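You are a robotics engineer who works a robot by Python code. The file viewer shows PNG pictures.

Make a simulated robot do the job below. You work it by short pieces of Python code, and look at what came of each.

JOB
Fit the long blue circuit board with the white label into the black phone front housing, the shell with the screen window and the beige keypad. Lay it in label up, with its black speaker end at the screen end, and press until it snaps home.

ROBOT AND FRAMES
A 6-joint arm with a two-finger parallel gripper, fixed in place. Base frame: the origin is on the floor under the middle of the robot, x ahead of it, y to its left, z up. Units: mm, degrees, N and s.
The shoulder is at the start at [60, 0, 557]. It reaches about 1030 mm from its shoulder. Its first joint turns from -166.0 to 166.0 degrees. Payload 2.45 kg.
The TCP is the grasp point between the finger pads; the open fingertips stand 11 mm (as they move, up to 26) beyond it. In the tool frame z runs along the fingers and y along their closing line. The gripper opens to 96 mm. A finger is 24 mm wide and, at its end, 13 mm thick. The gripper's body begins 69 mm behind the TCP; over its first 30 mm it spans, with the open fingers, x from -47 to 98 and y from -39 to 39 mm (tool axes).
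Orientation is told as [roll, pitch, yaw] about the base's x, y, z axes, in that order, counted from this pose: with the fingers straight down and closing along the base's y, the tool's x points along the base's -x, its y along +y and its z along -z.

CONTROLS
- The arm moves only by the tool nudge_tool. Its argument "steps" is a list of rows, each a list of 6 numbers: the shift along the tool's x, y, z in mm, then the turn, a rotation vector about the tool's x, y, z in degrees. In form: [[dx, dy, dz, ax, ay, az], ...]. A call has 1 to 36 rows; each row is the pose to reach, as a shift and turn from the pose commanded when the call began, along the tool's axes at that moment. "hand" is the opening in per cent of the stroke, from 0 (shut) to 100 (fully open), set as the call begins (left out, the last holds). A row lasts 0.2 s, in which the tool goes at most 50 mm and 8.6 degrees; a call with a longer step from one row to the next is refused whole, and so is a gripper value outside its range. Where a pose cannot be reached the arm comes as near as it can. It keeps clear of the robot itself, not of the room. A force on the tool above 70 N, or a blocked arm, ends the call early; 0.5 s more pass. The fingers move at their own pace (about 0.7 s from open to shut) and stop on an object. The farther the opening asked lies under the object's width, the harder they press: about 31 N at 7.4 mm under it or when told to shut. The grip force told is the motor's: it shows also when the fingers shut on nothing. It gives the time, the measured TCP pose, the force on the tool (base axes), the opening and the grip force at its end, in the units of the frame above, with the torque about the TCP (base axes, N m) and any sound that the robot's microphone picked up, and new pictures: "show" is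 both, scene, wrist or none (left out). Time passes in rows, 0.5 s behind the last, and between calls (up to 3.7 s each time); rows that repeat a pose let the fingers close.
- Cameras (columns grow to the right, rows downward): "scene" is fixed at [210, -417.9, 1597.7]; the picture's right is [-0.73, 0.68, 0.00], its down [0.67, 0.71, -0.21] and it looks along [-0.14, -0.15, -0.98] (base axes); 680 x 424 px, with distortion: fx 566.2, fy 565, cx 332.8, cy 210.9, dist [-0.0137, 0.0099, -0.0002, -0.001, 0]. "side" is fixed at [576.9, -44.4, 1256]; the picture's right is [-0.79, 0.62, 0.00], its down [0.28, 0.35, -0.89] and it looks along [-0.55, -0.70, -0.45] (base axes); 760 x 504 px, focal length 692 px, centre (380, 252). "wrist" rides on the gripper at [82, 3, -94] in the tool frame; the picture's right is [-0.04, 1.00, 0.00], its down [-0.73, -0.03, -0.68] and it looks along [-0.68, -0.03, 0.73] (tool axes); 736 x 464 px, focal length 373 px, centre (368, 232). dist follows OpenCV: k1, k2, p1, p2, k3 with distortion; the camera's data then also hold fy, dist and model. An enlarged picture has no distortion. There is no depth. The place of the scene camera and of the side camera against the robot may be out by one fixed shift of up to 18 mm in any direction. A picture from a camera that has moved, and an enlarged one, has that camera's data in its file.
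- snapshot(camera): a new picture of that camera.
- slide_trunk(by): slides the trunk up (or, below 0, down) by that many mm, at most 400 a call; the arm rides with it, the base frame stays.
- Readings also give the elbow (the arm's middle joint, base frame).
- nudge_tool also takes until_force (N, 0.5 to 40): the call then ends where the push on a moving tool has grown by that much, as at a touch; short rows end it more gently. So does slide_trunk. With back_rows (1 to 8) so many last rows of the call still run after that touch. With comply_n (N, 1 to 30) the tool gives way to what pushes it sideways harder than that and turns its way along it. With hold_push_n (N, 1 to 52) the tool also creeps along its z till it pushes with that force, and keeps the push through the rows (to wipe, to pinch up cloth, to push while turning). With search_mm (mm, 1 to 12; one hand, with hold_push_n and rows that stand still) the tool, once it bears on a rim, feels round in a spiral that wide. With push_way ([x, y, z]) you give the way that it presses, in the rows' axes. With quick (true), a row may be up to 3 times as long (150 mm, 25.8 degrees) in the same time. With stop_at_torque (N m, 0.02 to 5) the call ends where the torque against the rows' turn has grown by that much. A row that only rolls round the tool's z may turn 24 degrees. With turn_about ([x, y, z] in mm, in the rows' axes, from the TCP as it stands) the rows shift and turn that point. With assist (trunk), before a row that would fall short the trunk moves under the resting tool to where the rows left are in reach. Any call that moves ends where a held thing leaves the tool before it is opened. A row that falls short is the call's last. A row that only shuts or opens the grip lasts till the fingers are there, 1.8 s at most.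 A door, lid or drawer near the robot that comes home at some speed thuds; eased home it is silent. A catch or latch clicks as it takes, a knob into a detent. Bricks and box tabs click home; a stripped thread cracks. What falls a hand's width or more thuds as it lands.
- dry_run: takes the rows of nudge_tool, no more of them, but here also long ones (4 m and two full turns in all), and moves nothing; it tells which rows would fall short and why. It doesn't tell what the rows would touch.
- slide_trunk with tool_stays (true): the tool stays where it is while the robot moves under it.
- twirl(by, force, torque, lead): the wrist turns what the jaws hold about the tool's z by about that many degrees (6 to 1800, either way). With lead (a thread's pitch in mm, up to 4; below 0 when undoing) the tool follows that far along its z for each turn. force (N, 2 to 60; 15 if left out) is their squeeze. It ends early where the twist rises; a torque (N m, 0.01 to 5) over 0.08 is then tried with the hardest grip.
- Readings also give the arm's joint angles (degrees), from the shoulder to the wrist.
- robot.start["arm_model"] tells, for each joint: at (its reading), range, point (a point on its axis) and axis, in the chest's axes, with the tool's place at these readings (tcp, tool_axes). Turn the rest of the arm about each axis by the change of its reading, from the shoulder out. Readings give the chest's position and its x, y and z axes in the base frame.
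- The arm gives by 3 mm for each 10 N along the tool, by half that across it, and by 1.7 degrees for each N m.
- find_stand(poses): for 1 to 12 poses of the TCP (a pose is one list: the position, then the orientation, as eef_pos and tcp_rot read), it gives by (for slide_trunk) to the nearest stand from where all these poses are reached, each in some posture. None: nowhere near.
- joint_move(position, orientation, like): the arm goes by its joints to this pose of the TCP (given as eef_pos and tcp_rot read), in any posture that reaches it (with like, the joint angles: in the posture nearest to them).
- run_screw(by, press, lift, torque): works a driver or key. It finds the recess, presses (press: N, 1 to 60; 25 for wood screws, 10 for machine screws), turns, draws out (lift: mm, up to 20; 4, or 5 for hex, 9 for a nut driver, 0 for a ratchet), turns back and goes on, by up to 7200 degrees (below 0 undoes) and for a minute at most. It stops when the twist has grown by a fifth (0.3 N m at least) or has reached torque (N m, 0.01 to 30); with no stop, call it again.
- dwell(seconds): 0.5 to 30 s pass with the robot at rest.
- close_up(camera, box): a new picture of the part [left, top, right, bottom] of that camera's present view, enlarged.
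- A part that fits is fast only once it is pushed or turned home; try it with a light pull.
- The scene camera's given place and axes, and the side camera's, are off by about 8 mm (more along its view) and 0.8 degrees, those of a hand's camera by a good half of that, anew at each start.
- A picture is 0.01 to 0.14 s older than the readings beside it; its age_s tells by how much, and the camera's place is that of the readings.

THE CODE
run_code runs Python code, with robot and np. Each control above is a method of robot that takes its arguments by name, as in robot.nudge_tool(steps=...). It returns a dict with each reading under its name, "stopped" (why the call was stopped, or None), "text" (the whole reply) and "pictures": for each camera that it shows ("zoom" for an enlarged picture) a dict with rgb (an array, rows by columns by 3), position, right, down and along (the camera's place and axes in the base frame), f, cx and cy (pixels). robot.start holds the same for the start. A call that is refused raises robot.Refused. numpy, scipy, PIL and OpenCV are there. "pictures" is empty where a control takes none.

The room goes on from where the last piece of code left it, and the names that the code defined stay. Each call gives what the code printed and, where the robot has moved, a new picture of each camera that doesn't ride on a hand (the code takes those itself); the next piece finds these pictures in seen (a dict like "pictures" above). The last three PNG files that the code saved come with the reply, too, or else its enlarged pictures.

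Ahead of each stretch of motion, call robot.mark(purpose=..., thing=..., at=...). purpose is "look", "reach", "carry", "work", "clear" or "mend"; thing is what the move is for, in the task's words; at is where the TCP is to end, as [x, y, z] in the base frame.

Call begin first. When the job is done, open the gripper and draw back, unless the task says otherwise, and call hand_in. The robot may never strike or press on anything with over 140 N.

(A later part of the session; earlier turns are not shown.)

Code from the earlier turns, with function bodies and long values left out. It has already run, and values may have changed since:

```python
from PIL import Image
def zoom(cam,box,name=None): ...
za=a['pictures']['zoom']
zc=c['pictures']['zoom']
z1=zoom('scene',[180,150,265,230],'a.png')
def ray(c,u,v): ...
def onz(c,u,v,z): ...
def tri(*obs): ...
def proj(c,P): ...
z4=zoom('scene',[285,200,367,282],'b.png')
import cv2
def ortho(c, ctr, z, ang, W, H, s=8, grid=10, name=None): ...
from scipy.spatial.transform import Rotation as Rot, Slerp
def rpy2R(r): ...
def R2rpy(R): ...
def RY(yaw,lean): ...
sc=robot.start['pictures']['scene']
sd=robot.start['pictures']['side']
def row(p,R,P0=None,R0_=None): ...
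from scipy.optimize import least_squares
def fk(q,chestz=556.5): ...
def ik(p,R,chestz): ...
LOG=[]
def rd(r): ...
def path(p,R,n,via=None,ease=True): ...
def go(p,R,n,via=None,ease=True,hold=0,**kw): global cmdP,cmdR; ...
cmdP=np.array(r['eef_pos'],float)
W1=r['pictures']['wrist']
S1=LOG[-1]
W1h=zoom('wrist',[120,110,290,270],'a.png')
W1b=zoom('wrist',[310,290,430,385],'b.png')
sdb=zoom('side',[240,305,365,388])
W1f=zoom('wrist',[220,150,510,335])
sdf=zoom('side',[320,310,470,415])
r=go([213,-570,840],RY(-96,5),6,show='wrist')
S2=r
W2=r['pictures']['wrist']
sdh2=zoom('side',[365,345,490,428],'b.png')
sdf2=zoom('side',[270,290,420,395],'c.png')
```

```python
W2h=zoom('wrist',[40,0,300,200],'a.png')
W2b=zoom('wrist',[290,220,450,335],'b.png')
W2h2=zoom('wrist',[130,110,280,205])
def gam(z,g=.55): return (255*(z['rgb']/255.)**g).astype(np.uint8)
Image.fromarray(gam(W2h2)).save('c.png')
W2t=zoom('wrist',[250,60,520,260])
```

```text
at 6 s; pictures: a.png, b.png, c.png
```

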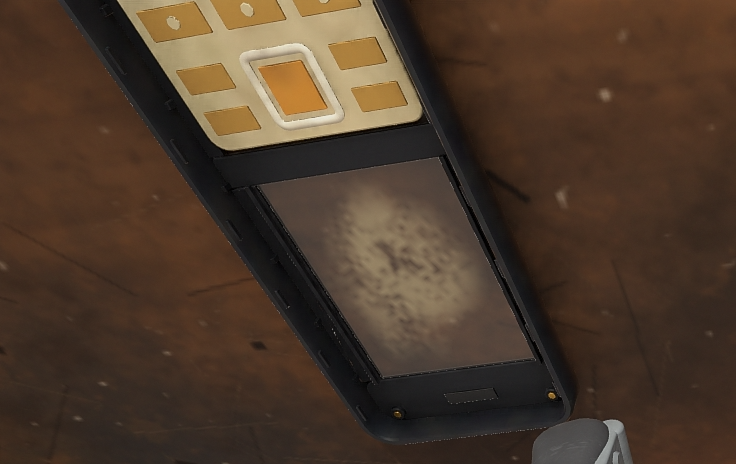

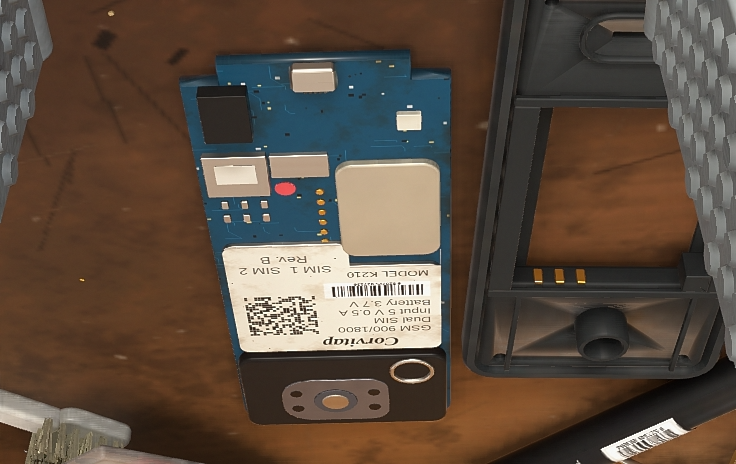

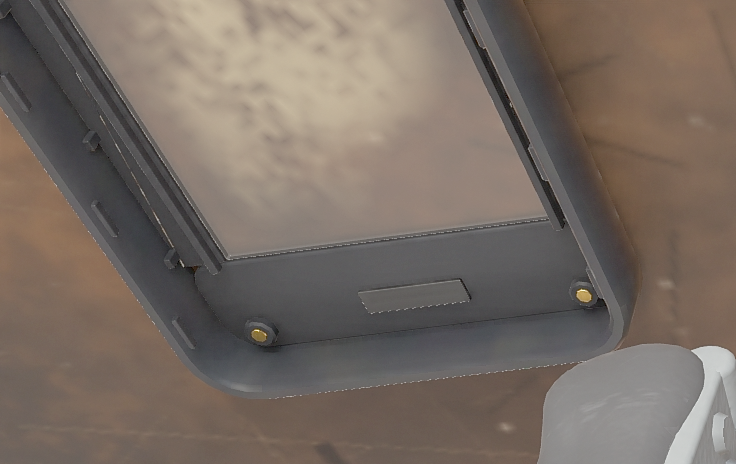

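```python
OBS=[] # (pic, camname, state, pointname, u, v)
def add(pic,cam,st,**pts):
    for k,(u,v) in pts.items(): OBS.append((pic,cam,st,k,u,v))
add(z1,'scene',None,spk=(250,80),ring=(227,139),led=(373,342),red=(400,252),fboss=(155,256),usb=(440,345),sp1=(551.5,319),sp2=(574,169),sim=(433.5,251))
add(z4,'scene',None,hA=(162.5,122),hB=(255,37),hC=(513,301.5),hD=(419,391),k1=(482,302),k3=(416.5,363),k10=(430.5,248),k12=(365.5,309),ok=(370,249),m1=(556,183),m2=(357.5,66))
add(za,'scene',None,g1=(309,371),g2=(368,333))
add(sdb,'side',None,spk=(294,94),ring=(248.5,138.5),led=(403,321.5),red=(458,250),fboss=(122,200),usb=(497,325),sp2=(565,137),sim=(506.5,245),g1=(213,488),g2=(369,440))
add(sdh2,'side',None,hB=(257.5,82),hC=(647,320),hD=(495.5,401.5),k1=(597,352),k3=(496.5,408),k10=(514.5,293),k12=(411,346),ok=(419,288),m1=(712,252),m2=(407,100))
add(W1b,'wrist',S1,spk=(319,407),ring=(394,378),led=(386.5,155),red=(270.5,211.5),fboss=(578,360),usb=(296,121),sp1=(111.5,61.5),sp2=(71,290),sim=(223,200.5),g2=(535,39))
add(W1h,'wrist',S1,hC=(186,118),hD=(383,90),k1=(253,121),k3=(382.5,104),k10=(308,214),k12=(429,199),ok=(393,253),m1=(98,185))
add(W2b,'wrist',S2,spk=(335.5,401.5),ring=(412,371),led=(409,122),red=(285,188.5),fboss=(603,347),usb=(312.5,80),sp1=(114,12),sp2=(82,280),sim=(235.5,175))
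add(W2h,'wrist',S2,hA=(552,395.5),hB=(397.5,414),k10=(173,22),ok=(294,87),m2=(259,345))
# finger bead ends, tool-frame points. T<side><x>: p/m = +y/-y finger ; n = +x (near camera), f = far
add(W1f,'wrist',S1,Tmn=(146,86),Tmf=(177,204),Tpn=(576,70),Tpf=(559,191))
add(sdf,'side',S1,Tmn=(498,361),Tmf=(437,312),Tpn=(244,463))
add(sdf2,'side',S2,Tmn=(534,305),Tmf=(482,254),Tpn=(299,389))
def tool(st): return np.array(st['eef_pos'],float),rpy2R(st['tcp_rot'])
Pw,Rw=tool(robot.start);w0=robot.start['pictures']['wrist']
CAMT=Rw.T@(w0['position']-Pw);CAMR=Rw.T@np.c_[w0['right'],w0['down'],w0['along']]
print(CAMT,CAMR)
for s,w in((S1,W1),(S2,W2)):
    P,R=tool(s);print(R.T@(w['position']-P),(R.T@np.c_[w['right'],w['down'],w['along']]).round(4).tolist())
print(W1['position'],W1b['position'],W2['position'],W2b['position'])
for k in ('spk','ring','led','red','sp1','ok','k10'):
    print(k,tri(*[(o[0],o[4],o[5]) for o in OBS if o[3]==k and o[1]=='wrist']))
```

```text
[ 81.83   3.04 -92.44] [[-0.04 -0.74 -0.68]
 [ 1.   -0.03 -0.03]
 [ 0.   -0.68  0.74]]
[ 81.84   4.11 -91.44] [[-0.0385, -0.7342, -0.6778], [0.9993, -0.0277, -0.0268], [0.001, -0.6784, 0.7347]]
[ 81.41   4.21 -92.37] [[-0.0413, -0.7349, -0.6768], [0.9992, -0.0296, -0.0289], [0.0011, -0.6775, 0.7356]]
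[ 243.1 -400.8  950.4] [ 243.1 -400.8  950.4] [ 227.5 -481.6  925.8] [ 227.5 -481.6  925.8]
spk (array([ 180.41, -768.75,  764.81]), [np.float64(0.33766356369139916), np.float64(0.3376635636915017)])
ring (array([ 197.96, -759.49,  764.23]), [np.float64(0.201702079435314), np.float64(0.20170207943532573)])
led (array([ 207.48, -676.99,  764.91]), [np.float64(0.24675923113340545), np.float64(0.2467592311333654)])
red (array([ 183.66, -691.84,  765.15]), [np.float64(0.37583709807650423), np.float64(0.37583709807652005)])
sp1 (array([ 165.01, -644.57,  763.84]), [np.float64(0.1440415739160096), np.float64(0.14404157391598815)])
ok (array([ 128.24, -526.13,  767.43]), [np.float64(0.32244050692822773), np.float64(0.3224405069281386)])
k10 (array([ 115.32, -513.77,  768.03]), [np.float64(0.5315520280241182), np.float64(0.5315520280241486)])
at 6 s; pictures: none, as the robot has not moved
```

```python
def corr(pic,cam,X,dst=None):
    d=X[cam];B=np.c_[pic['right'],pic['down'],pic['along']]
    U,_,Vt=np.linalg.svd(B);B=U@Vt
    pos=np.array(pic['position'],float)+B@d[:3]+(X['shift'] if cam!='wrist' else 0)
    B2=B@Rot.from_rotvec(d[3:],degrees=True).as_matrix()
    if dst is not None:
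        P,dd=dst;Q=Rot.from_rotvec(dd[3:],degrees=True).as_matrix();pos=P+dd[:3]+Q@(pos-P);B2=Q@B2
    c=dict(pic);c.update(position=pos,right=B2[:,0],down=B2[:,1],along=B2[:,2]);return c
EXTRA=[]
def BA(verbose=True,sp=.5,sr=.08):
    global X,PT,DS
    names=sorted({o[3] for o in OBS});sts=[]
    for o in OBS:
        if o[2] is not None and not any(o[2] is s for s in sts): sts.append(o[2])
    def un(x):
        X=dict(scene=x[0:6],side=x[6:12],wrist=x[12:18],shift=x[18:21])
        DS={id(s):x[21+6*i:27+6*i] for i,s in enumerate(sts)};o=21+6*len(sts)
        return X,DS,{n:x[o+3*i:o+3*i+3] for i,n in enumerate(names)}
    p0=[]
    for n in names:
        if 'PT' in globals() and n in PT: p0.append(PT[n])
        elif n[0]=='T': p0.append([10 if n[2]=='n' else -10,30 if n[1]=='p' else -30,20])
        else:
            o=[o for o in OBS if o[3]==n][0];p0.append(onz(o[0],o[4],o[5],760))
    x0=np.r_[np.zeros(21+6*len(sts)),np.ravel(p0)]
    TL={id(s):tool(s) for s in sts}
    def f(x,rep=False):
        X,DS,P=un(x);res=[];cache={}
        for pic,cam,st,n,u,v in OBS:
            if id(pic) not in cache: cache[id(pic)]=corr(pic,cam,X,(TL[id(st)][0],DS[id(st)]) if cam=='wrist' else None)
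            p=P[n]
            if n[0]=='T':
                if id(st) not in cache:
                    TP,TR=TL[id(st)];dd=DS[id(st)];cache[id(st)]=(TP+dd[:3],Rot.from_rotvec(dd[3:],degrees=True).as_matrix()@TR)
                TP,TR=cache[id(st)];p=TP+TR@p
            e=proj(cache[id(pic)],p)-[u,v];res+=list(e/(2. if n[:2] in('Tm','Tp') else 1.))
            if rep and np.abs(e).max()>2: print('  res',cam,n,e)
        for c in('scene','side'): res+=list(X[c]/[5,5,8,.5,.5,.5])
        res+=list(X['wrist']/[3,3,4.5,.3,.3,.3])+list(X['shift']/9)
        for d in DS.values(): res+=list(d/([sp]*3+[sr]*3))
        a,b,c,d=P['Tmn'],P['Tmf'],P['Tpn'],P['Tpf']
        res+=list((a*[-1,1,1]-b)/.4)+list((a*[1,-1,1]-c)/.2)+list((b*[1,-1,1]-d)/.2)+[(c[1]-30.3)/.7]
        for g in EXTRA: res+=list(g(P))
        return np.array(res)
    s=least_squares(f,x0,loss='soft_l1',f_scale=2);X,DS,PT=un(s.x);f(s.x,True)
    sig=un(np.sqrt(np.diag(np.linalg.pinv(s.jac.T@s.jac))))
    print('cost',s.cost,len(s.fun)-len(s.x));print(X);print(list(DS.values()))
    if verbose:
        for n in names: print(n,PT[n],sig[2][n])
def C(pic,cam,st=None):
    return corr(pic,cam,X,(tool(st)[0],DS[id(st)]) if (cam=='wrist' and st is not None and id(st) in DS) else None)
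BA()
```

```text
res scene sp2 [-88.33  -0.71]
  res scene m2 [-2.54 -1.76]
  res side sp2 [33.27  0.25]
  res side k3 [-3.06 -0.08]
  res side m2 [-2.05 -0.38]
  res wrist sp2 [3.91 5.52]
  res wrist sp2 [-1.28 -7.55]
  res wrist m2 [-2.4  -9.25]
  res side Tmf [-1.03 -5.1 ]
  res side Tmn [-0.57  2.59]
cost 313.9900626439613 100
{'scene': array([ -3.82,  -0.17, -12.39,   0.22,   0.02,   0.22]), 'side': array([ 1.8 ,  0.05,  6.72,  0.34,  0.13, -0.08]), 'wrist': array([ 0.56, -2.87, -4.27,  0.09,  0.13,  0.25]), 'shift': array([ 1.02, -9.46,  9.78])}
[array([-0.14, -0.12, -0.03, -0.02,  0.08,  0.03]), array([ 0.14,  0.15,  0.01,  0.02, -0.11, -0.03])]
Tmf [-11.16 -29.98  16.05] [0.33 0.36 4.21]
Tmn [ 11.14 -30.23  15.9 ] [0.33 0.31 4.2 ]
Tpf [-11.19  29.95  16.03] [0.36 0.37 4.21]
Tpn [11.15 30.26 15.93] [0.36 0.3  4.2 ]
fboss [ 238.77 -727.4   778.37] [0.81 2.02 4.67]
g1 [ 269.56 -639.25  772.2 ] [0.78 1.4  4.59]
g2 [ 238.29 -633.82  772.25] [0.63 1.32 4.58]
hA [ 149.38 -590.52  768.91] [0.84 1.14 4.63]
hB [ 111.66 -590.59  768.44] [1.07 1.16 4.63]
hC [ 112.01 -479.88  777.45] [1.04 0.92 4.5 ]
hD [ 149.83 -479.8   777.62] [0.81 0.88 4.47]
k1 [ 117.61 -486.57  768.65] [1.01 0.92 4.55]
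k10 [ 117.79 -508.26  768.98] [0.98 0.89 4.55]
k12 [ 143.89 -508.46  769.06] [0.84 0.88 4.54]
k3 [ 143.62 -486.55  768.79] [0.85 0.89 4.53]
led [ 209.8  -666.78  769.34] [0.68 1.56 4.64]
m1 [  76.66 -497.25  765.7 ] [1.3  0.97 4.61]
m2 [  96.33 -563.42  772.62] [1.2  1.09 4.61]
ok [ 130.88 -520.47  768.79] [0.9  0.89 4.55]
red [ 186.39 -681.96  768.9 ] [0.77 1.69 4.68]
ring [ 201.01 -741.72  771.7 ] [0.87 2.16 4.74]
sim [ 179.11 -674.83  770.56] [0.78 1.64 4.66]
sp1 [ 167.59 -637.18  766.22] [0.78 1.39 4.66]
sp2 [ 152.51 -678.98  784.59] [0.91 1.68 4.61]
spk [ 184.18 -750.62  772.13] [0.93 2.25 4.76]
usb [ 196.25 -652.58  770.56] [0.68 1.46 4.63]
at 6 s; pictures: none, as the robot has not moved
```

```python
OBS[:]=[o for o in OBS if not((o[3]=='sp2' and o[1]=='scene') or (o[3]=='m2' and o[1]=='wrist') or (o[3]=='Tmf' and o[0] is sdf) or (o[3]=='k3' and o[1]=='side'))]
add(z1,'scene',None,sp2=(456.5,95))
S0=robot.start
add(w0,'wrist',S0,Tomn=(215,208),Tomf=(234,255),Topn=(514,197),Topf=(497.5,245))
add(zc,'side',S0,Tomf=(578,466),Tomn=(697,411))
PT.update(Tomn=np.array([11,-49.,9]),Tomf=np.array([-11,-49.,9]),Topn=np.array([11,49.,9]),Topf=np.array([-11,49.,9]))
EXTRA[:]=[lambda P: np.r_[(P['Tomn']*[-1,1,1]-P['Tomf'])/.4,(P['Tomn']*[1,-1,1]-P['Topn'])/.3,(P['Tomf']*[1,-1,1]-P['Topf'])/.3,(P['Topn'][0]-P['Tpn'][0])/.2,(P['Topn'][1]-P['Tpn'][1]-19.15)/.5,(P['Topn'][2]-9.5)/1.]]
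BA()
```

```text
res side fboss [2.05 0.96]
  res wrist Tmn [-2.36  0.56]
  res wrist Tmf [-2.32 -0.15]
  res wrist Tpn [-2.02  0.96]
  res side Tmn [-0.57  2.5 ]
  res side Tpn [0.9  2.02]
  res wrist Topf [2.35 0.63]
cost 28.313216858377416 106
{'scene': array([ -1.29,  -1.03, -12.21,   0.19,  -0.28,   0.3 ]), 'side': array([-0.04,  1.26,  5.35,  0.34,  0.09, -0.12]), 'wrist': array([ 0.95, -6.68, -1.05,  0.17,  0.12,  0.27]), 'shift': array([ 0.26, -6.99,  6.59])}
[array([-0.12, -0.17,  0.12, -0.01,  0.05,  0.01]), array([ 0.21,  0.12, -0.14,  0.02, -0.05, -0.01]), array([-0.08,  0.07, -0.  ,  0.  , -0.  , -0.  ])]
Tmf [-11.36 -30.19  21.98] [0.33 0.32 1.14]
Tmn [ 11.32 -30.38  21.9 ] [0.27 0.28 1.11]
Tomf [-11.39 -49.57   9.27] [0.25 0.47 1.05]
Tomn [ 11.41 -49.6    9.18] [0.22 0.44 1.03]
Topf [-11.36  49.1    9.49] [0.36 0.57 1.08]
Topn [11.35 49.47  9.23] [0.27 0.43 0.99]
Tpf [-11.34  30.28  21.97] [0.36 0.34 1.15]
Tpn [11.35 30.52 21.91] [0.27 0.27 1.11]
fboss [ 239.24 -728.23  772.24] [0.76 1.74 1.72]
g1 [ 270.16 -639.64  766.05] [0.74 1.23 1.6 ]
g2 [ 238.77 -634.14  766.23] [0.61 1.15 1.56]
hA [ 149.61 -590.47  763.28] [0.77 1.02 1.68]
hB [ 111.74 -590.55  762.68] [0.96 1.04 1.64]
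hC [ 112.06 -479.34  771.76] [0.92 0.85 1.54]
hD [ 149.97 -479.3   771.85] [0.72 0.81 1.49]
k1 [ 117.68 -486.06  762.92] [0.89 0.85 1.57]
k10 [ 117.71 -508.06  763.02] [0.87 0.82 1.55]
k12 [ 144.04 -508.06  763.28] [0.75 0.81 1.54]
k3 [ 144.02 -486.2   763.18] [0.78 0.84 1.64]
led [ 210.16 -667.24  763.29] [0.66 1.35 1.64]
m1 [  76.67 -496.72  760.04] [1.13 0.89 1.65]
m2 [  96.41 -562.37  767.3 ] [1.02 0.97 1.63]
ok [ 130.88 -520.3   762.84] [0.8  0.82 1.54]
red [ 186.65 -682.49  762.83] [0.73 1.47 1.69]
ring [ 201.3  -742.67  765.48] [0.81 1.86 1.8 ]
sim [ 179.35 -675.31  764.53] [0.73 1.42 1.67]
sp1 [ 167.79 -637.43  760.26] [0.73 1.23 1.66]
sp2 [ 142.49 -707.66  760.58] [0.93 1.68 1.8 ]
spk [ 184.39 -751.61  765.91] [0.86 1.94 1.84]
usb [ 196.56 -652.95  764.56] [0.65 1.27 1.62]
at 6 s; pictures: none, as the robot has not moved
```

```python
c1=C(z1,'scene')
cs={n:onz(c1,*p,762.7) for n,p in dict(br=(496,296),bl=(376,383),tabl=(403,383),tabr=(488,321)).items()};print(cs)
ortho(c1,[188,-705],762.7,174,90,130,s=7,name='a.png');
ortho(C(W2b,'wrist',S2),[188,-705],762.7,174,90,130,s=7,name='b.png');
c4=C(z4,'scene');c4['rgb']=gam(z4)
ortho(c4,[131,-535],770,180,70,130,s=8,name='c.png');
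```

```text
{'br': array([ 174.94, -653.11,  762.7 ]), 'bl': array([ 217.63, -657.79,  762.7 ]), 'tabl': array([ 211.91, -652.37,  762.7 ]), 'tabr': array([ 181.63, -649.12,  762.7 ])}
at 6 s; pictures: a.png, b.png, c.png
```

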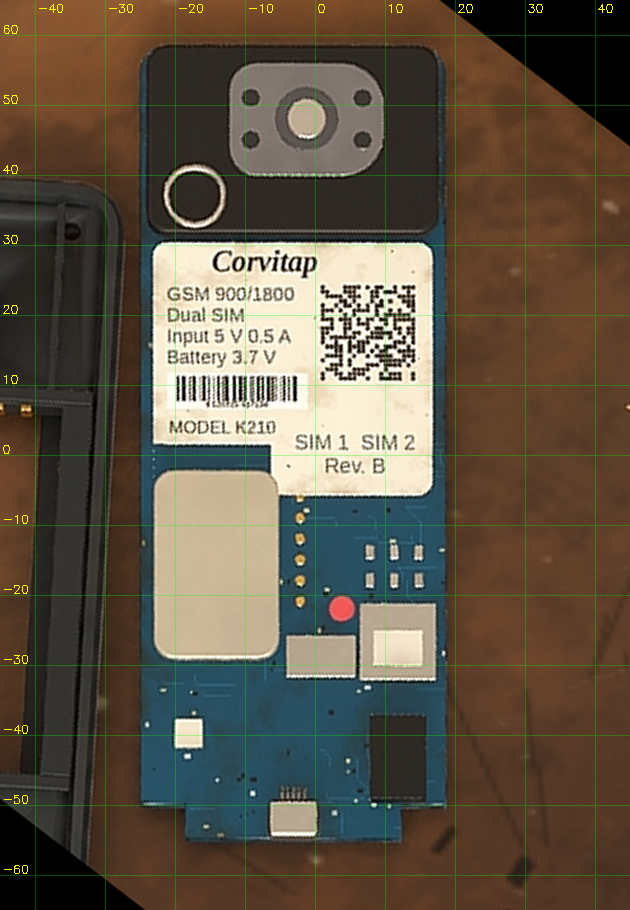

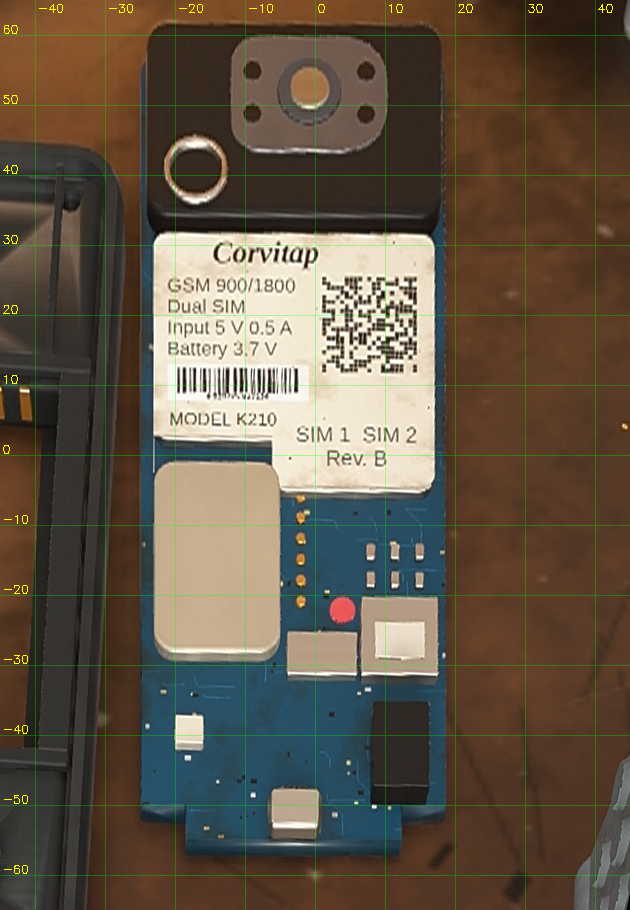

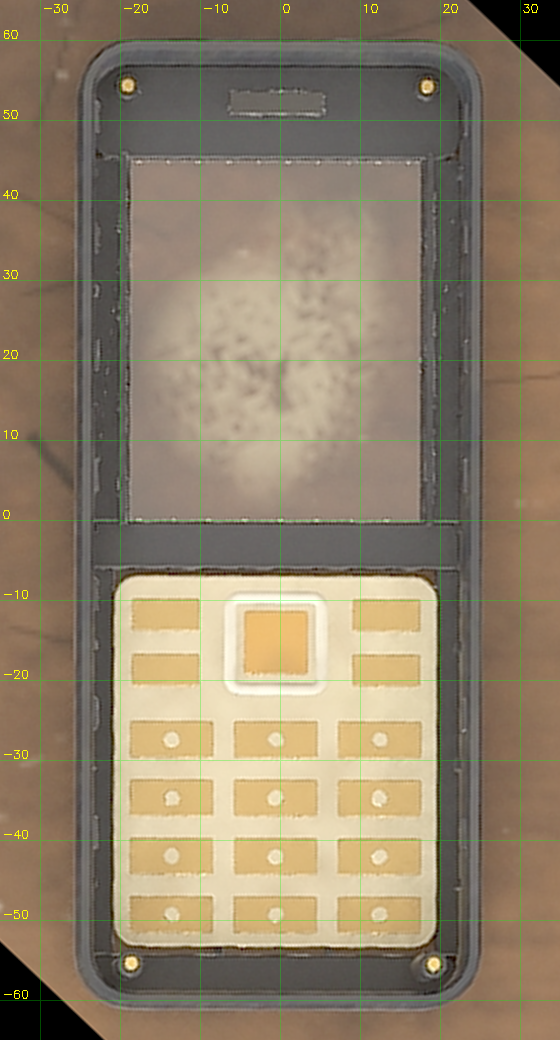

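```python
e1=np.array([np.cos(np.radians(174)),np.sin(np.radians(174)),0]);e2=np.array([-e1[1],e1[0],0]);O=np.array([188,-705,0.])
def gp(lean,v=42,h=760.6,u=-3.2,tipz=25,yaw=-96):
    R=RY(yaw,lean);c=O+u*e1+v*e2+[0,0,h];return c-R@[12,0,tipz],R
for lean in (15,16,17,18,19,20):
    p,R=gp(lean);p2,_=gp(lean,h=774);p3,_=gp(lean,h=785,v=34)
    print(lean,p,[ (ik(x,R,611.3)[0][3].round(1)) for x in (p,p2,p3)],robot.dry_run(steps=[row(p3,R),row(p2,R),row(p,R)])['text'])
```

```text
15 [ 186.26 -752.2   787.85] [np.float64(11.5), np.float64(11.5), np.float64(11.5)] would fall short: row 1, 2, 3 (row 1: the arm is stretched; short by 16.0 mm and 1.0 degrees; no clear posture reaches the last pose from here; it does with the tool turned by [-23.0, -18.0, 5.0] degrees about the base axes; with assist the robot looks for a place from which the rows are in reach)
16 [ 186.31 -751.72  787.94] [np.float64(13.8), np.float64(11.5), np.float64(11.5)] would fall short: row 1, 2 (row 1: the arm is stretched; short by 9.0 mm and 0.0 degrees; another posture of the arm reaches the last pose; with assist the robot looks for a place from which the rows are in reach)
17 [ 186.36 -751.25  788.02] [np.float64(23.1), np.float64(11.5), np.float64(11.5)] every row is in reach
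18 [ 186.41 -750.77  788.08] [np.float64(27.8), np.float64(18.6), np.float64(20.7)] every row is in reach
19 [ 186.46 -750.29  788.14] [np.float64(31.5), np.float64(25.0), np.float64(26.1)] every row is in reach
20 [ 186.51 -749.82  788.2 ] [np.float64(34.6), np.float64(29.2), np.float64(30.1)] every row is in reach
at 6 s; pictures: scene, side
```

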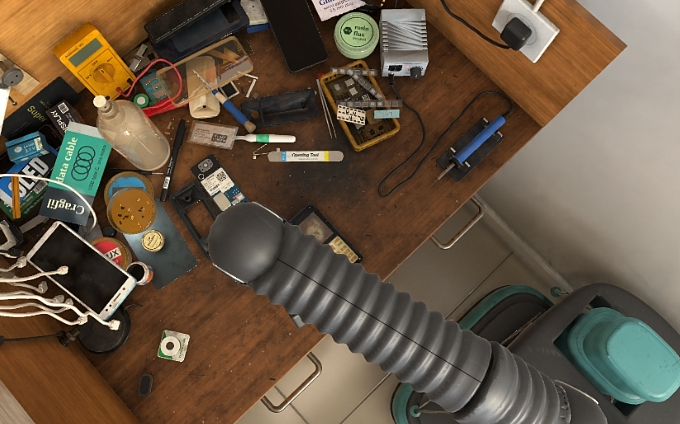

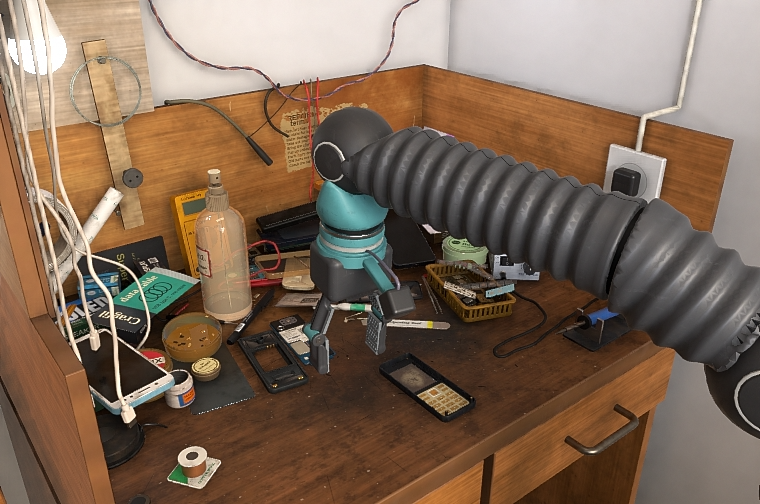

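```python
bt=tri((C(sc,'scene'),99,101),(C(sd,'side'),213,173));print('bottle',bt,onz(C(W2,'wrist',S2),426,338,761))
print('marker',onz(C(za,'scene'),156,197,766),onz(C(za,'scene'),203,5,766))
p,R=gp(19)
for q in ([-47,39,-69],[-47,0,-69],[-13,55,-25]):
    x=p+R@q;print(x,np.linalg.norm((x-bt[0])[:2])-33)
assert np.linalg.norm((p+R@[-47,39,-69]-bt[0])[:2])-33>8
p,R=gp(19,h=781,v=36)
robot.mark(purpose='reach',thing='blue circuit board',at=[186.5,-750.3,788.1])
r=go(p,R,10,via=[192,-690,830],hand=54,show='wrist');S3=r
W3=r['pictures']['wrist'];Image.fromarray(W3['rgb']).save('a.png')
W3b=zoom('wrist',[240,60,500,250],'b.png')
sdf3=zoom('side',[235,270,360,370],'c.png')
```

```text
bottle (array([ 232.89, -830.09,  962.3 ]), [np.float64(0.5786195858357783), np.float64(0.5786195858357062)]) [ 236.18 -803.65  761.  ]
marker [ 268.85 -753.11  766.  ] [ 190.69 -811.2   766.  ]
[ 222.95 -776.23  868.69] 21.773428866219724
[ 184.16 -772.15  868.69] 42.7094600565607
[ 240.72 -760.17  816.02] 37.352004903573516
{'stopped': None, 'time_s': 9.0, 'eef_pos': [185.6, -744.3, 807.8], 'tcp_rot': [0.1, -19.1, -95.9], 'ft_force': [-0.1, -0.2, 0.6], 'ft_torque': [-0.03, -0.02, -0.02], 'grip_width': 52.4, 'grasp_force': 0.1, 'trunk travel left (down, up)': [-147.0, 3.0]}
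at 9 s; pictures: scene, side, a.png, b.png, c.png
```

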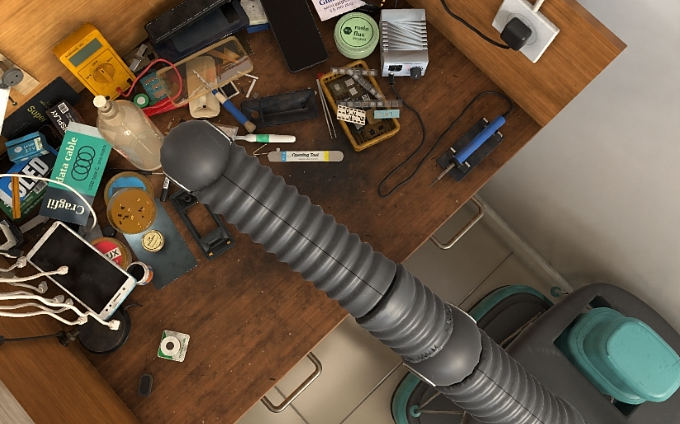

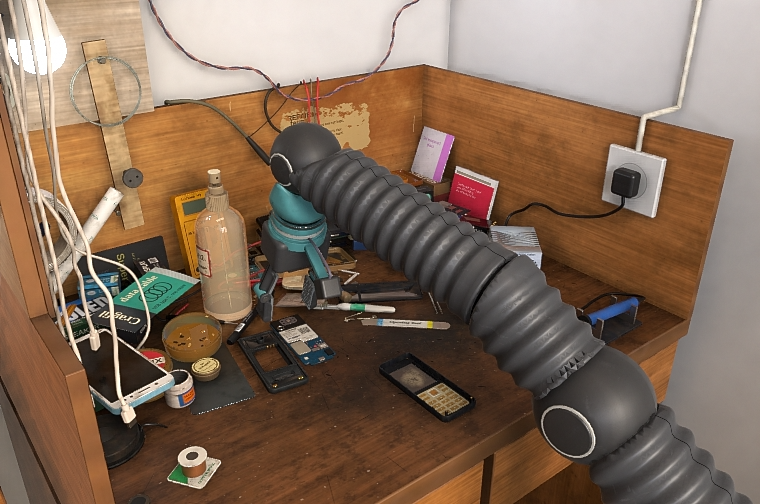

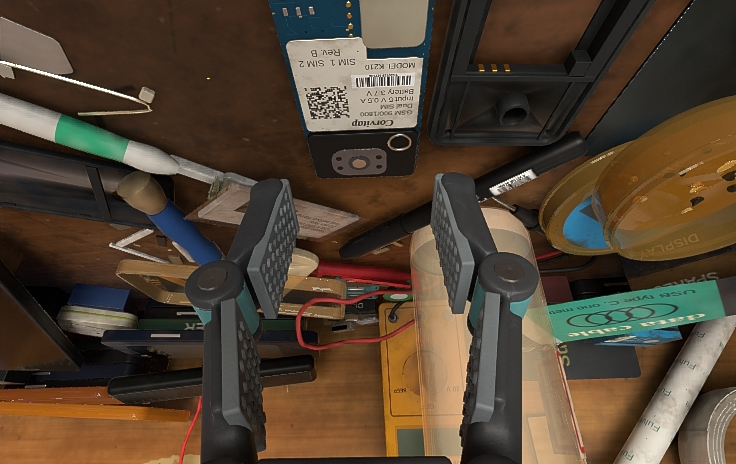

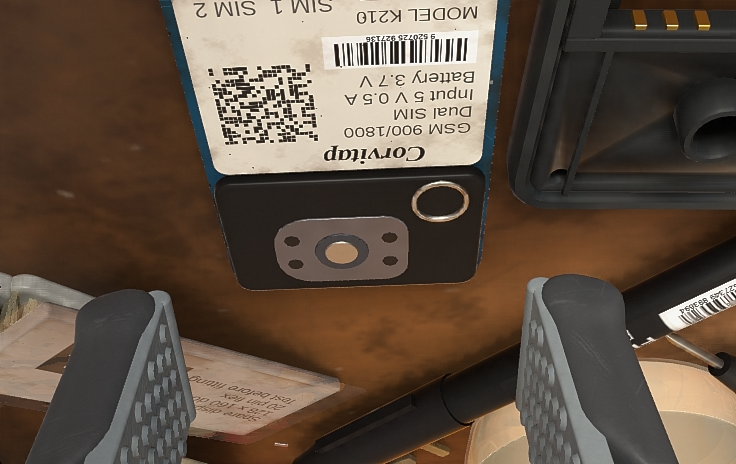

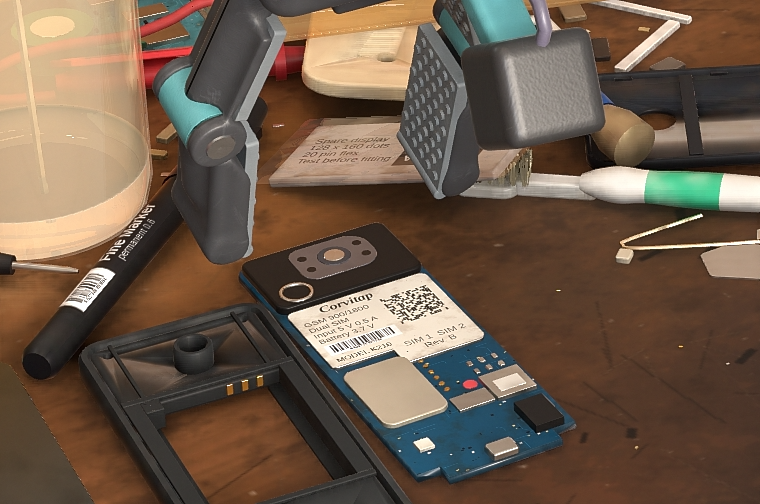

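```python
add(W3b,'wrist',S3,spk=(341,251.5),ring=(440.5,202),d1=(292,241),d2=(293.5,263.5),d3=(390,238),d4=(390.5,261),Tqmn=(159,298),Tqpn=(537,285))
add(W3,'wrist',S3,sp2=(208.5,78))
add(sdf3,'side',S3,Tqmn=(439,194),Tqmf=(402,141),Tqpn=(246.5,253))
add(sdf3,'side',None,spk=(334,254.5),ring=(295.5,292),led=(423.5,443),red=(470,384),sp2=(559,290.5))
add(z1,'scene',None,d1=(277.5,72),d2=(267,57),d3=(233.5,102.5),d4=(223,87.5))
add(W2b,'wrist',S2,d1=(297,393.5),d2=(299,408),d3=(374.5,392),d4=(375,407))
PT.update(Tqmn=np.array([11,-27.,23]),Tqmf=np.array([-11,-27.,23]),Tqpn=np.array([11,27.,23]))
EXTRA.append(lambda P: np.r_[(P['Tqmn']*[-1,1,1]-P['Tqmf'])/.4,(P['Tqmn']*[1,-1,1]-P['Tqpn'])/.2,(P['Tqpn'][0]-P['Tpn'][0])/.2,(P['Tqpn'][1]-P['Tpn'][1]+2.7)/.3])
BA()
cw=C(W3b,'wrist',S3);cw['rgb']=gam(W3b,.7)
ctr=O+40*e2
ortho(cw,ctr,768,174,100,60,s=8,name='a.png');
c1=C(z1,'scene');c1['rgb']=gam(z1,.7)
ortho(c1,ctr,764,174,130,80,s=6,name='b.png');
```

```text
res side fboss [2.24 1.17]
  res side Tmn [-0.98  2.51]
  res wrist Tomf [ 2.03 -0.41]
  res wrist Topf [3.27 0.63]
  res wrist Tqpn [-2.78 -0.66]
cost 43.48769303505261 143
{'scene': array([ -1.47,  -1.52, -12.69,   0.2 ,  -0.28,   0.25]), 'side': array([ 0.1 ,  1.91,  5.14,  0.48,  0.08, -0.09]), 'wrist': array([ 0.57, -6.85, -0.39,  0.03,  0.13,  0.22]), 'shift': array([-0.04, -7.37,  5.33])}
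[array([-0.17, -0.21,  0.15, -0.01,  0.05,  0.  ]), array([ 0.21,  0.11,  0.06,  0.01, -0.05, -0.02]), array([-0.08,  0.12, -0.05,  0.  ,  0.  , -0.  ]), array([ 0.04, -0.01, -0.18, -0.  , -0.01,  0.01])]
Tmf [-11.29 -30.07  21.68] [0.33 0.27 1.12]
Tmn [ 11.11 -30.35  21.76] [0.24 0.22 1.1 ]
Tomf [-11.41 -49.42   9.14] [0.23 0.43 1.05]
Tomn [ 11.31 -49.43   9.04] [0.21 0.39 1.03]
Topf [-11.39  48.84   9.37] [0.35 0.58 1.08]
Topn [11.12 49.18  9.17] [0.25 0.38 0.99]
Tpf [-11.28  30.04  21.68] [0.36 0.29 1.13]
Tpn [11.08 30.39 21.83] [0.23 0.2  1.1 ]
Tqmf [-10.54 -27.17  23.84] [0.34 0.35 1.17]
Tqmn [ 10.82 -27.49  23.44] [0.26 0.22 1.12]
Tqpn [10.94 27.91 23.32] [0.25 0.21 1.11]
d1 [ 176.54 -748.35  765.97] [0.49 0.93 1.3 ]
d2 [ 175.76 -753.91  766.19] [0.5  0.95 1.3 ]
d3 [ 192.34 -750.19  765.98] [0.47 0.94 1.3 ]
d4 [ 191.71 -755.71  766.32] [0.48 0.96 1.3 ]
fboss [ 238.84 -728.54  772.7 ] [0.45 0.87 1.24]
g1 [ 269.75 -640.09  766.32] [0.52 0.78 1.27]
g2 [ 238.34 -634.66  766.43] [0.41 0.7  1.23]
hA [ 149.23 -591.07  763.45] [0.51 0.72 1.41]
hB [ 111.4  -591.17  762.9 ] [0.59 0.71 1.35]
hC [ 111.59 -480.12  771.59] [0.65 0.72 1.4 ]
hD [ 149.48 -480.05  771.66] [0.55 0.7  1.36]
k1 [ 117.22 -486.83  762.79] [0.63 0.72 1.41]
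k10 [ 117.27 -508.79  762.96] [0.59 0.68 1.37]
k12 [ 143.58 -508.79  763.2 ] [0.54 0.69 1.36]
k3 [ 143.54 -486.95  763.02] [0.59 0.73 1.49]
led [ 209.77 -667.7   763.63] [0.41 0.7  1.23]
m1 [  76.23 -497.5   759.97] [0.74 0.74 1.46]
m2 [  96.03 -563.03  767.42] [0.64 0.72 1.38]
ok [ 130.45 -521.02  762.81] [0.55 0.67 1.35]
red [ 186.3  -682.92  763.22] [0.43 0.74 1.24]
ring [ 201.02 -742.89  766.05] [0.46 0.84 1.25]
sim [ 179.   -675.73  764.93] [0.43 0.74 1.25]
sp1 [ 167.43 -637.93  760.57] [0.44 0.73 1.28]
sp2 [ 142.21 -708.06  761.09] [0.51 0.81 1.28]
spk [ 184.08 -751.78  766.54] [0.48 0.89 1.26]
usb [ 196.17 -653.42  764.88] [0.4  0.7  1.24]
at 9 s; pictures: a.png, b.png
```

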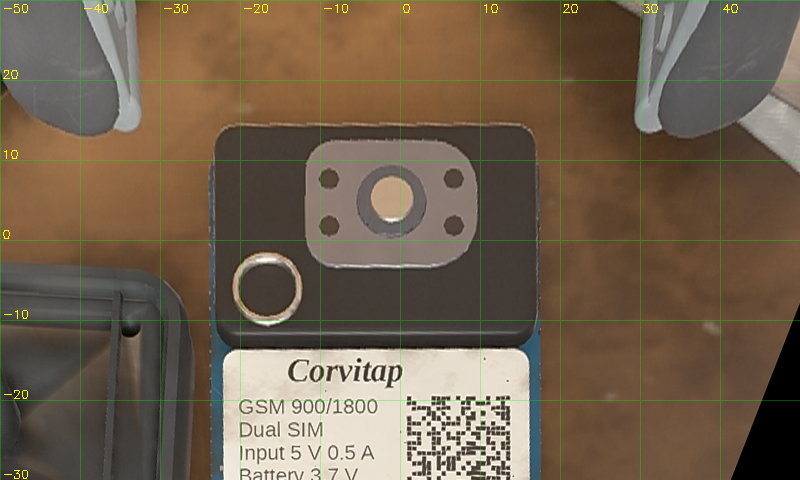

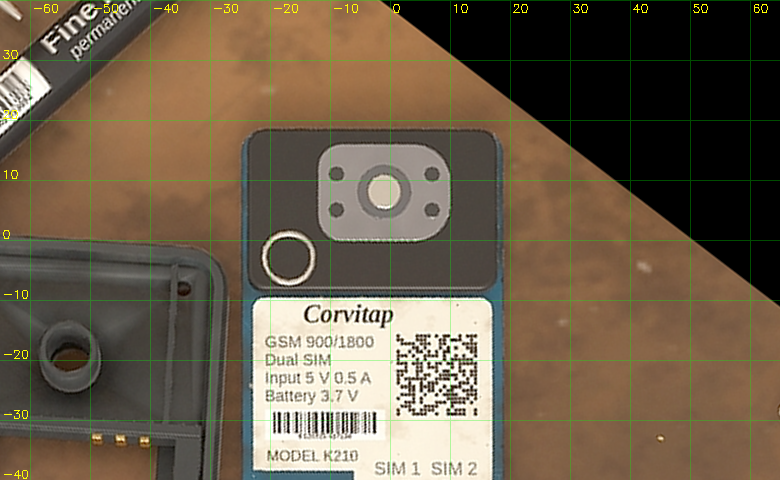

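```python
p,R=gp(19,h=762.3,v=42.4,u=-3.7);pv,_=gp(19,h=777,v=43.5,u=-3.7)
r=go(p,R,7,via=pv,until_force=4,show='wrist');S4=r
print(p)
W4b=zoom('wrist',[240,60,500,250],'a.png')
sdf4=zoom('side',[245,285,345,360],'b.png')
```

```text
{'stopped': None, 'time_s': 10.7, 'eef_pos': [186.6, -749.9, 788.9], 'tcp_rot': [0.1, -19.1, -95.9], 'ft_force': [0.7, 0.9, 0.3], 'ft_torque': [-0.02, 0.01, -0.01], 'grip_width': 52.4, 'grasp_force': 0.0, 'trunk travel left (down, up)': [-147.0, 3.0]}
[ 186.91 -750.74  789.84]
at 11 s; pictures: scene, side, a.png, b.png
```

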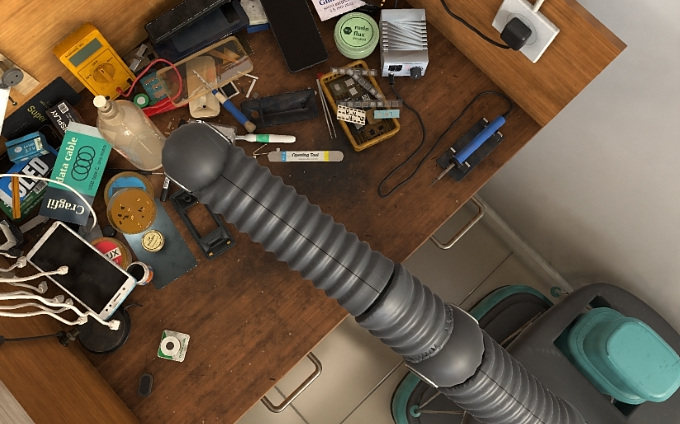

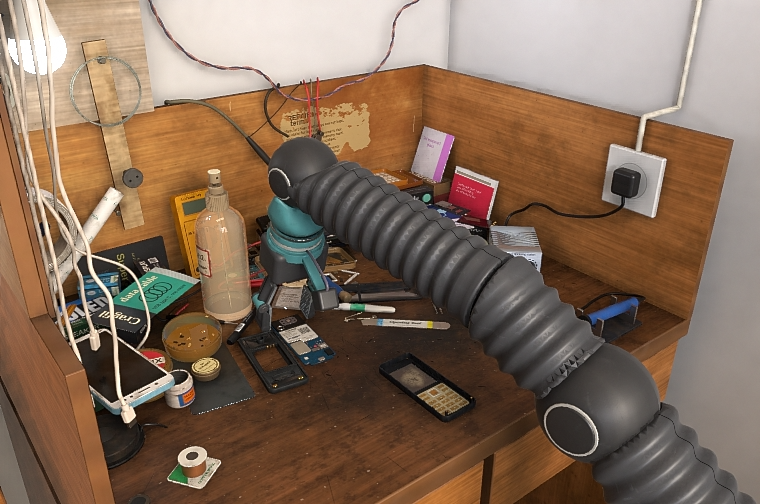

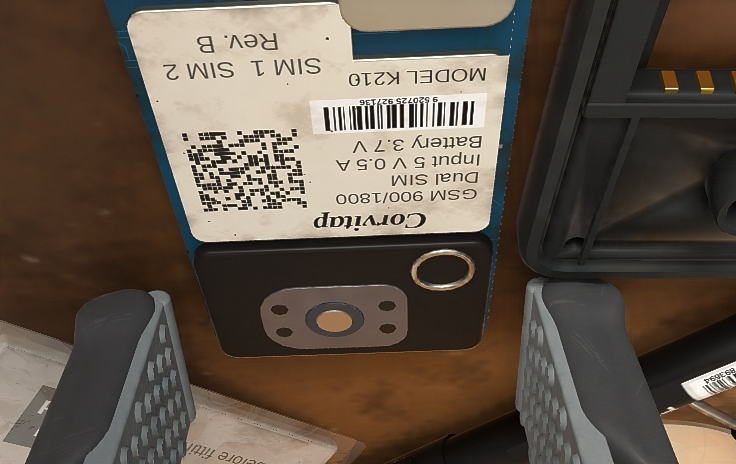

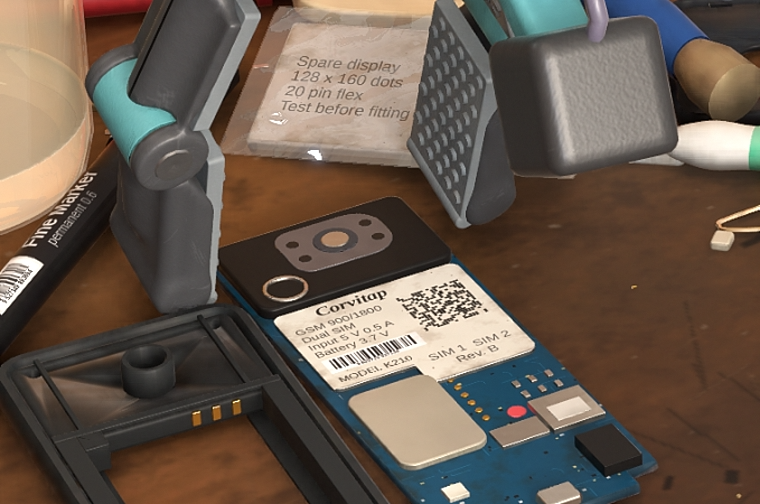

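```python
for n,uv in dict(spk=(334.5,320.5),ring=(443,269.5),d1=(281,309.5),d2=(284,332),d3=(386.5,306),d4=(387.5,329)).items(): print(n,proj(C(W4b,'wrist'),PT[n])-uv)
P,R=tool(S4)
for n,uv in dict(Tqmn=(461,221),Tqmf=(412,146),Tqpn=(211,296)).items(): print(n,proj(C(sdf4,'side'),P+R@PT[n])-uv)
for s,w in((S1,W1),(S2,W2),(S3,W3),(S4,W4b)):
    P,R=tool(s);print(R.T@(w['position']-P))
print(tri((C(W4b,'wrist'),159,298),(C(sdf4,'side'),461,221)),tri((C(W4b,'wrist'),537,285),(C(sdf4,'side'),211,296)),tri((C(W4b,'wrist'),334.5,320.5),(C(sdf4,'side'),334.5,239.5)),tri((C(W4b,'wrist'),443,269.5),(C(sdf4,'side'),285.5,288.5)))
```

```text
spk [ 1.49 -8.54]
ring [ 2.55 -8.57]
d1 [ 0.53 -8.92]
d2 [ 0.56 -8.73]
d3 [ 3.06 -8.77]
d4 [ 2.26 -8.42]
Tqmn [-0.86  7.34]
Tqmf [ 0.26 10.3 ]
Tqpn [-5.19 11.28]
[ 81.84   4.11 -91.44]
[ 81.41   4.21 -92.37]
[ 82.51   4.97 -92.27]
[ 80.61   4.12 -93.2 ]
(array([ 157.58, -747.81,  763.04]), [np.float64(0.4795601430792381), np.float64(0.47956014307909095)]) (array([ 213.68, -749.74,  766.19]), [np.float64(0.4448442943329555), np.float64(0.4448442943328921)]) (array([ 183.51, -753.5 ,  766.03]), [np.float64(0.6789060895138632), np.float64(0.678906089513968)]) (array([ 200.51, -743.93,  765.89]), [np.float64(0.6362393499788109), np.float64(0.6362393499789898)])
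at 11 s; pictures: none, as the robot has not moved
```

```python
W4c=zoom('wrist',[265,130,465,235]);Image.fromarray(cv2.resize(gam(W4c,.7),None,fx=1.5,fy=1.5,interpolation=cv2.INTER_CUBIC)).save('a.png')
def crop(z,box,k,name,g=.7,marks=()):
    im=cv2.resize(gam(z,g)[box[1]:box[3],box[0]:box[2]],None,fx=k,fy=k,interpolation=cv2.INTER_CUBIC)
    for u,v in marks: cv2.drawMarker(im,(int(round((u-box[0]+.5)*k-.5)),int(round((v-box[1]+.5)*k-.5))),(255,0,0),cv2.MARKER_CROSS,9,1)
    Image.fromarray(im).save(name)
P,R=tool(S4)
crop(sdf4,[170,120,520,340],3,'b.png',marks=[proj(C(sdf4,'side'),P+R@PT[n]) for n in('Tqmn','Tqmf','Tqpn')]+[proj(C(sdf4,'side'),PT[n]) for n in('spk','ring','d1','d2','d3','d4')])
P,R=tool(S3)
crop(sdf3,[170,100,520,320],3,'c.png',marks=[proj(C(sdf3,'side'),P+R@PT[n]) for n in('Tqmn','Tqmf','Tqpn')]+[proj(C(sdf3,'side'),PT[n]) for n in('spk','ring','d1','d2','d3','d4')])
print(S4['text'])
for s in (S0,S1,S2,S3,S4): print(s['eef_pos'],fk(s['joint angles'],s['chest position'][2])[0],s['chest position'],s['chest axes'][2])
```

```text
time_s: 10.7
eef_pos: [186.6, -749.9, 788.9]
tcp_rot: [0.1, -19.1, -95.9]
ft_force: [0.7, 0.9, 0.3]
ft_torque: [-0.02, 0.01, -0.01]
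grip_width: 52.4
grasp_force: 0.0
joint angles: [78.8, 45.9, 0.0, 30.9, -5.5, 85.0, 16.8]
elbow: [121.9, -320.3, 871.4]
joints allow a turn about the tool's z of: [150.0, -190.0]
trunk travel left (down, up): [-147.0, 3.0]
chest position: [-0.1, -0.9, 611.3]
chest axes: [[1.0, 0.0, 0.0], [0.0, 1.0, 0.0002], [0.0, -0.0002, 1.0]]
[326.6, -378.0, 927.4] [ 326.6  -378.23  927.55] [0.5, -0.7, 556.5] [0.0, -0.0001, 1.0]
[230.3, -481.9, 859.1] [ 230.32 -482.23  859.72] [-0.1, -0.8, 611.3] [0.0, -0.0001, 1.0]
[213.8, -570.1, 841.2] [ 214.44 -570.46  841.66] [-0.1, -0.9, 611.3] [0.0, -0.0003, 1.0]
[185.6, -744.3, 807.8] [ 187.11 -744.43  808.58] [-0.1, -0.9, 611.3] [0.0, -0.0002, 1.0]
[186.6, -749.9, 788.9] [ 187.02 -750.38  789.29] [-0.1, -0.9, 611.3] [0.0, -0.0002, 1.0]
at 11 s; pictures: a.png, b.png, c.png
```

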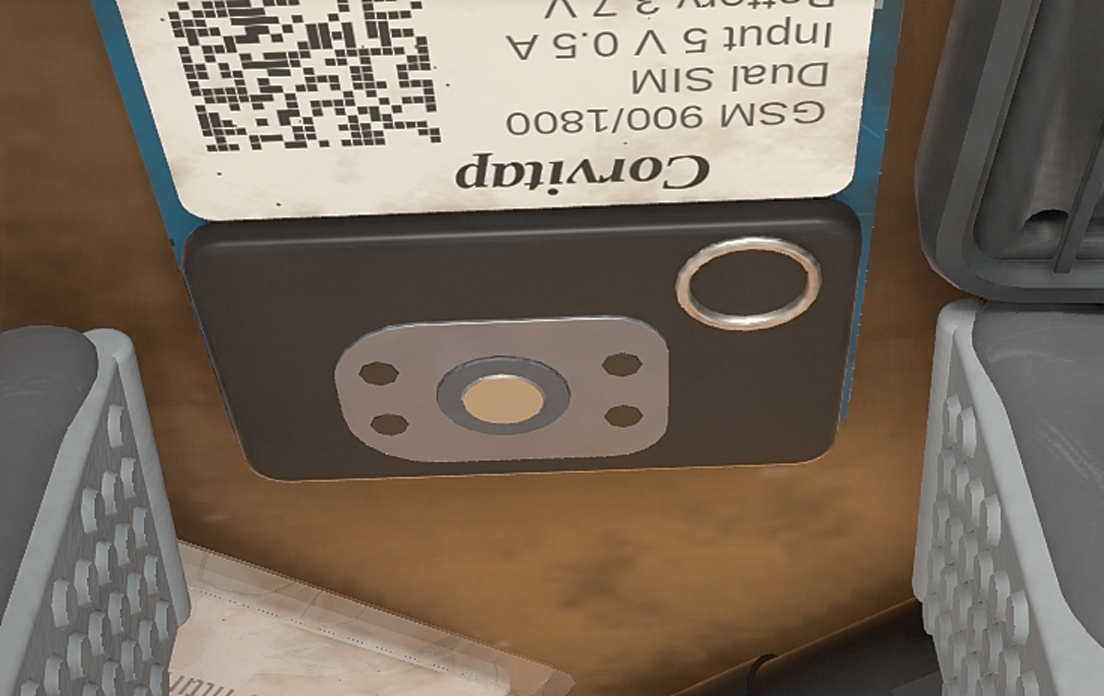

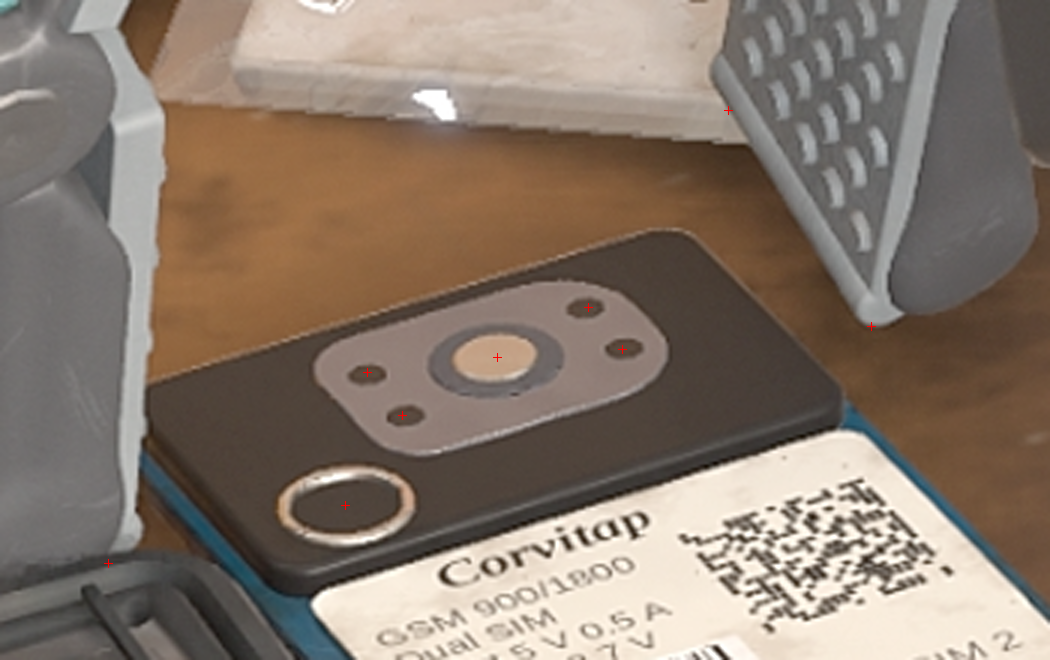

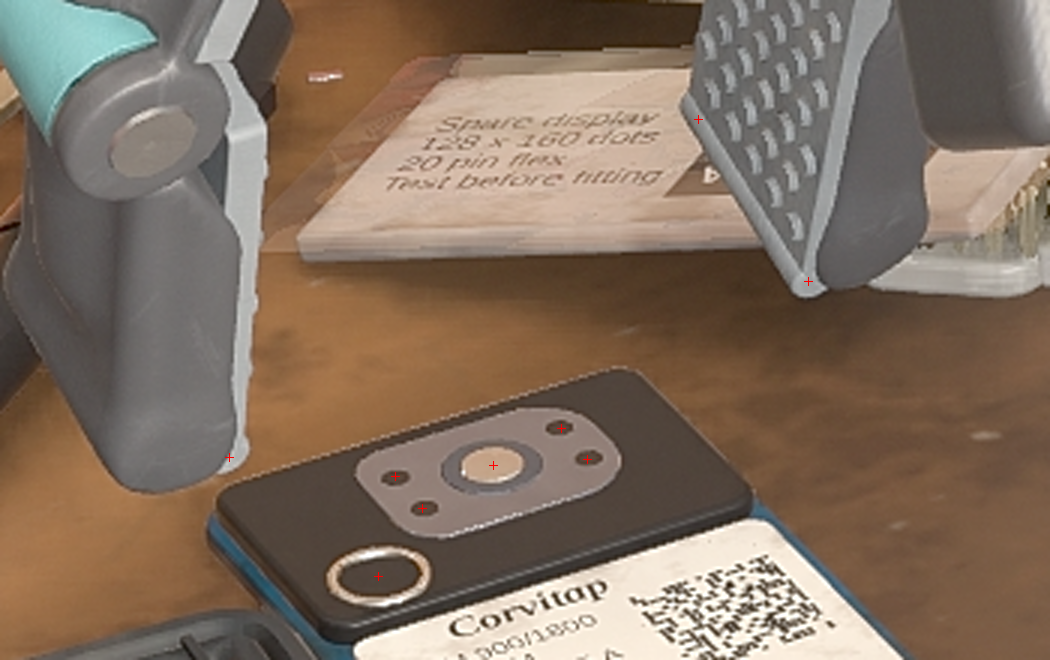

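```python
Rg=RY(-96,19);pb=cmdP.copy()
r=go(pb+[0,0,-5],Rg,10,ease=False,until_force=2.5,show='wrist');S5=r
print(pb)
W5c=zoom('wrist',[265,130,465,235]);Image.fromarray(gam(W5c,.7)).save('a.png')
sdf5=zoom('side',[245,285,345,360]);crop(sdf5,[170,120,520,340],3,'b.png')
```

```text
time_s: 13.6
eef_pos: [189.0, -750.7, 787.2]
tcp_rot: [0.0, -19.1, -95.9]
ft_force: [1.1, 0.1, 0.4]
ft_torque: [0.03, 0.05, 0.04]
grip_width: 52.4
grasp_force: 0.1
joint angles: [78.7, 45.6, 0.0, 31.7, -5.6, 84.4, 17.0]
elbow: [123.6, -320.1, 872.5]
joints allow a turn about the tool's z of: [150.0, -190.0]
trunk travel left (down, up): [-146.0, 4.0]
chest position: [-0.1, -0.9, 611.3]
chest axes: [[1.0, 0.0, 0.0], [0.0, 1.0, 0.0002], [0.0, -0.0002, 1.0]]
stopped in row 10: the force on the tool changed by as much as was asked; the commanded pose now lies on the row's line, as far along as the tool got
{'stopped': "stopped in row 10: the force on the tool changed by as much as was asked; the commanded pose now lies on the row's line, as far along as the tool got", 'time_s': 13.6, 'eef_pos': [189.0, -750.7, 787.2], 'tcp_rot': [0.0, -19.1, -95.9], 'ft_force': [1.1, 0.1, 0.4], 'ft_torque': [0.03, 0.05, 0.04], 'grip_width': 52.4, 'grasp_force': 0.1, 'trunk travel left (down, up)': [-146.0, 4.0]}
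[ 186.91 -750.74  789.84]
at 14 s; pictures: scene, side, a.png, b.png
```

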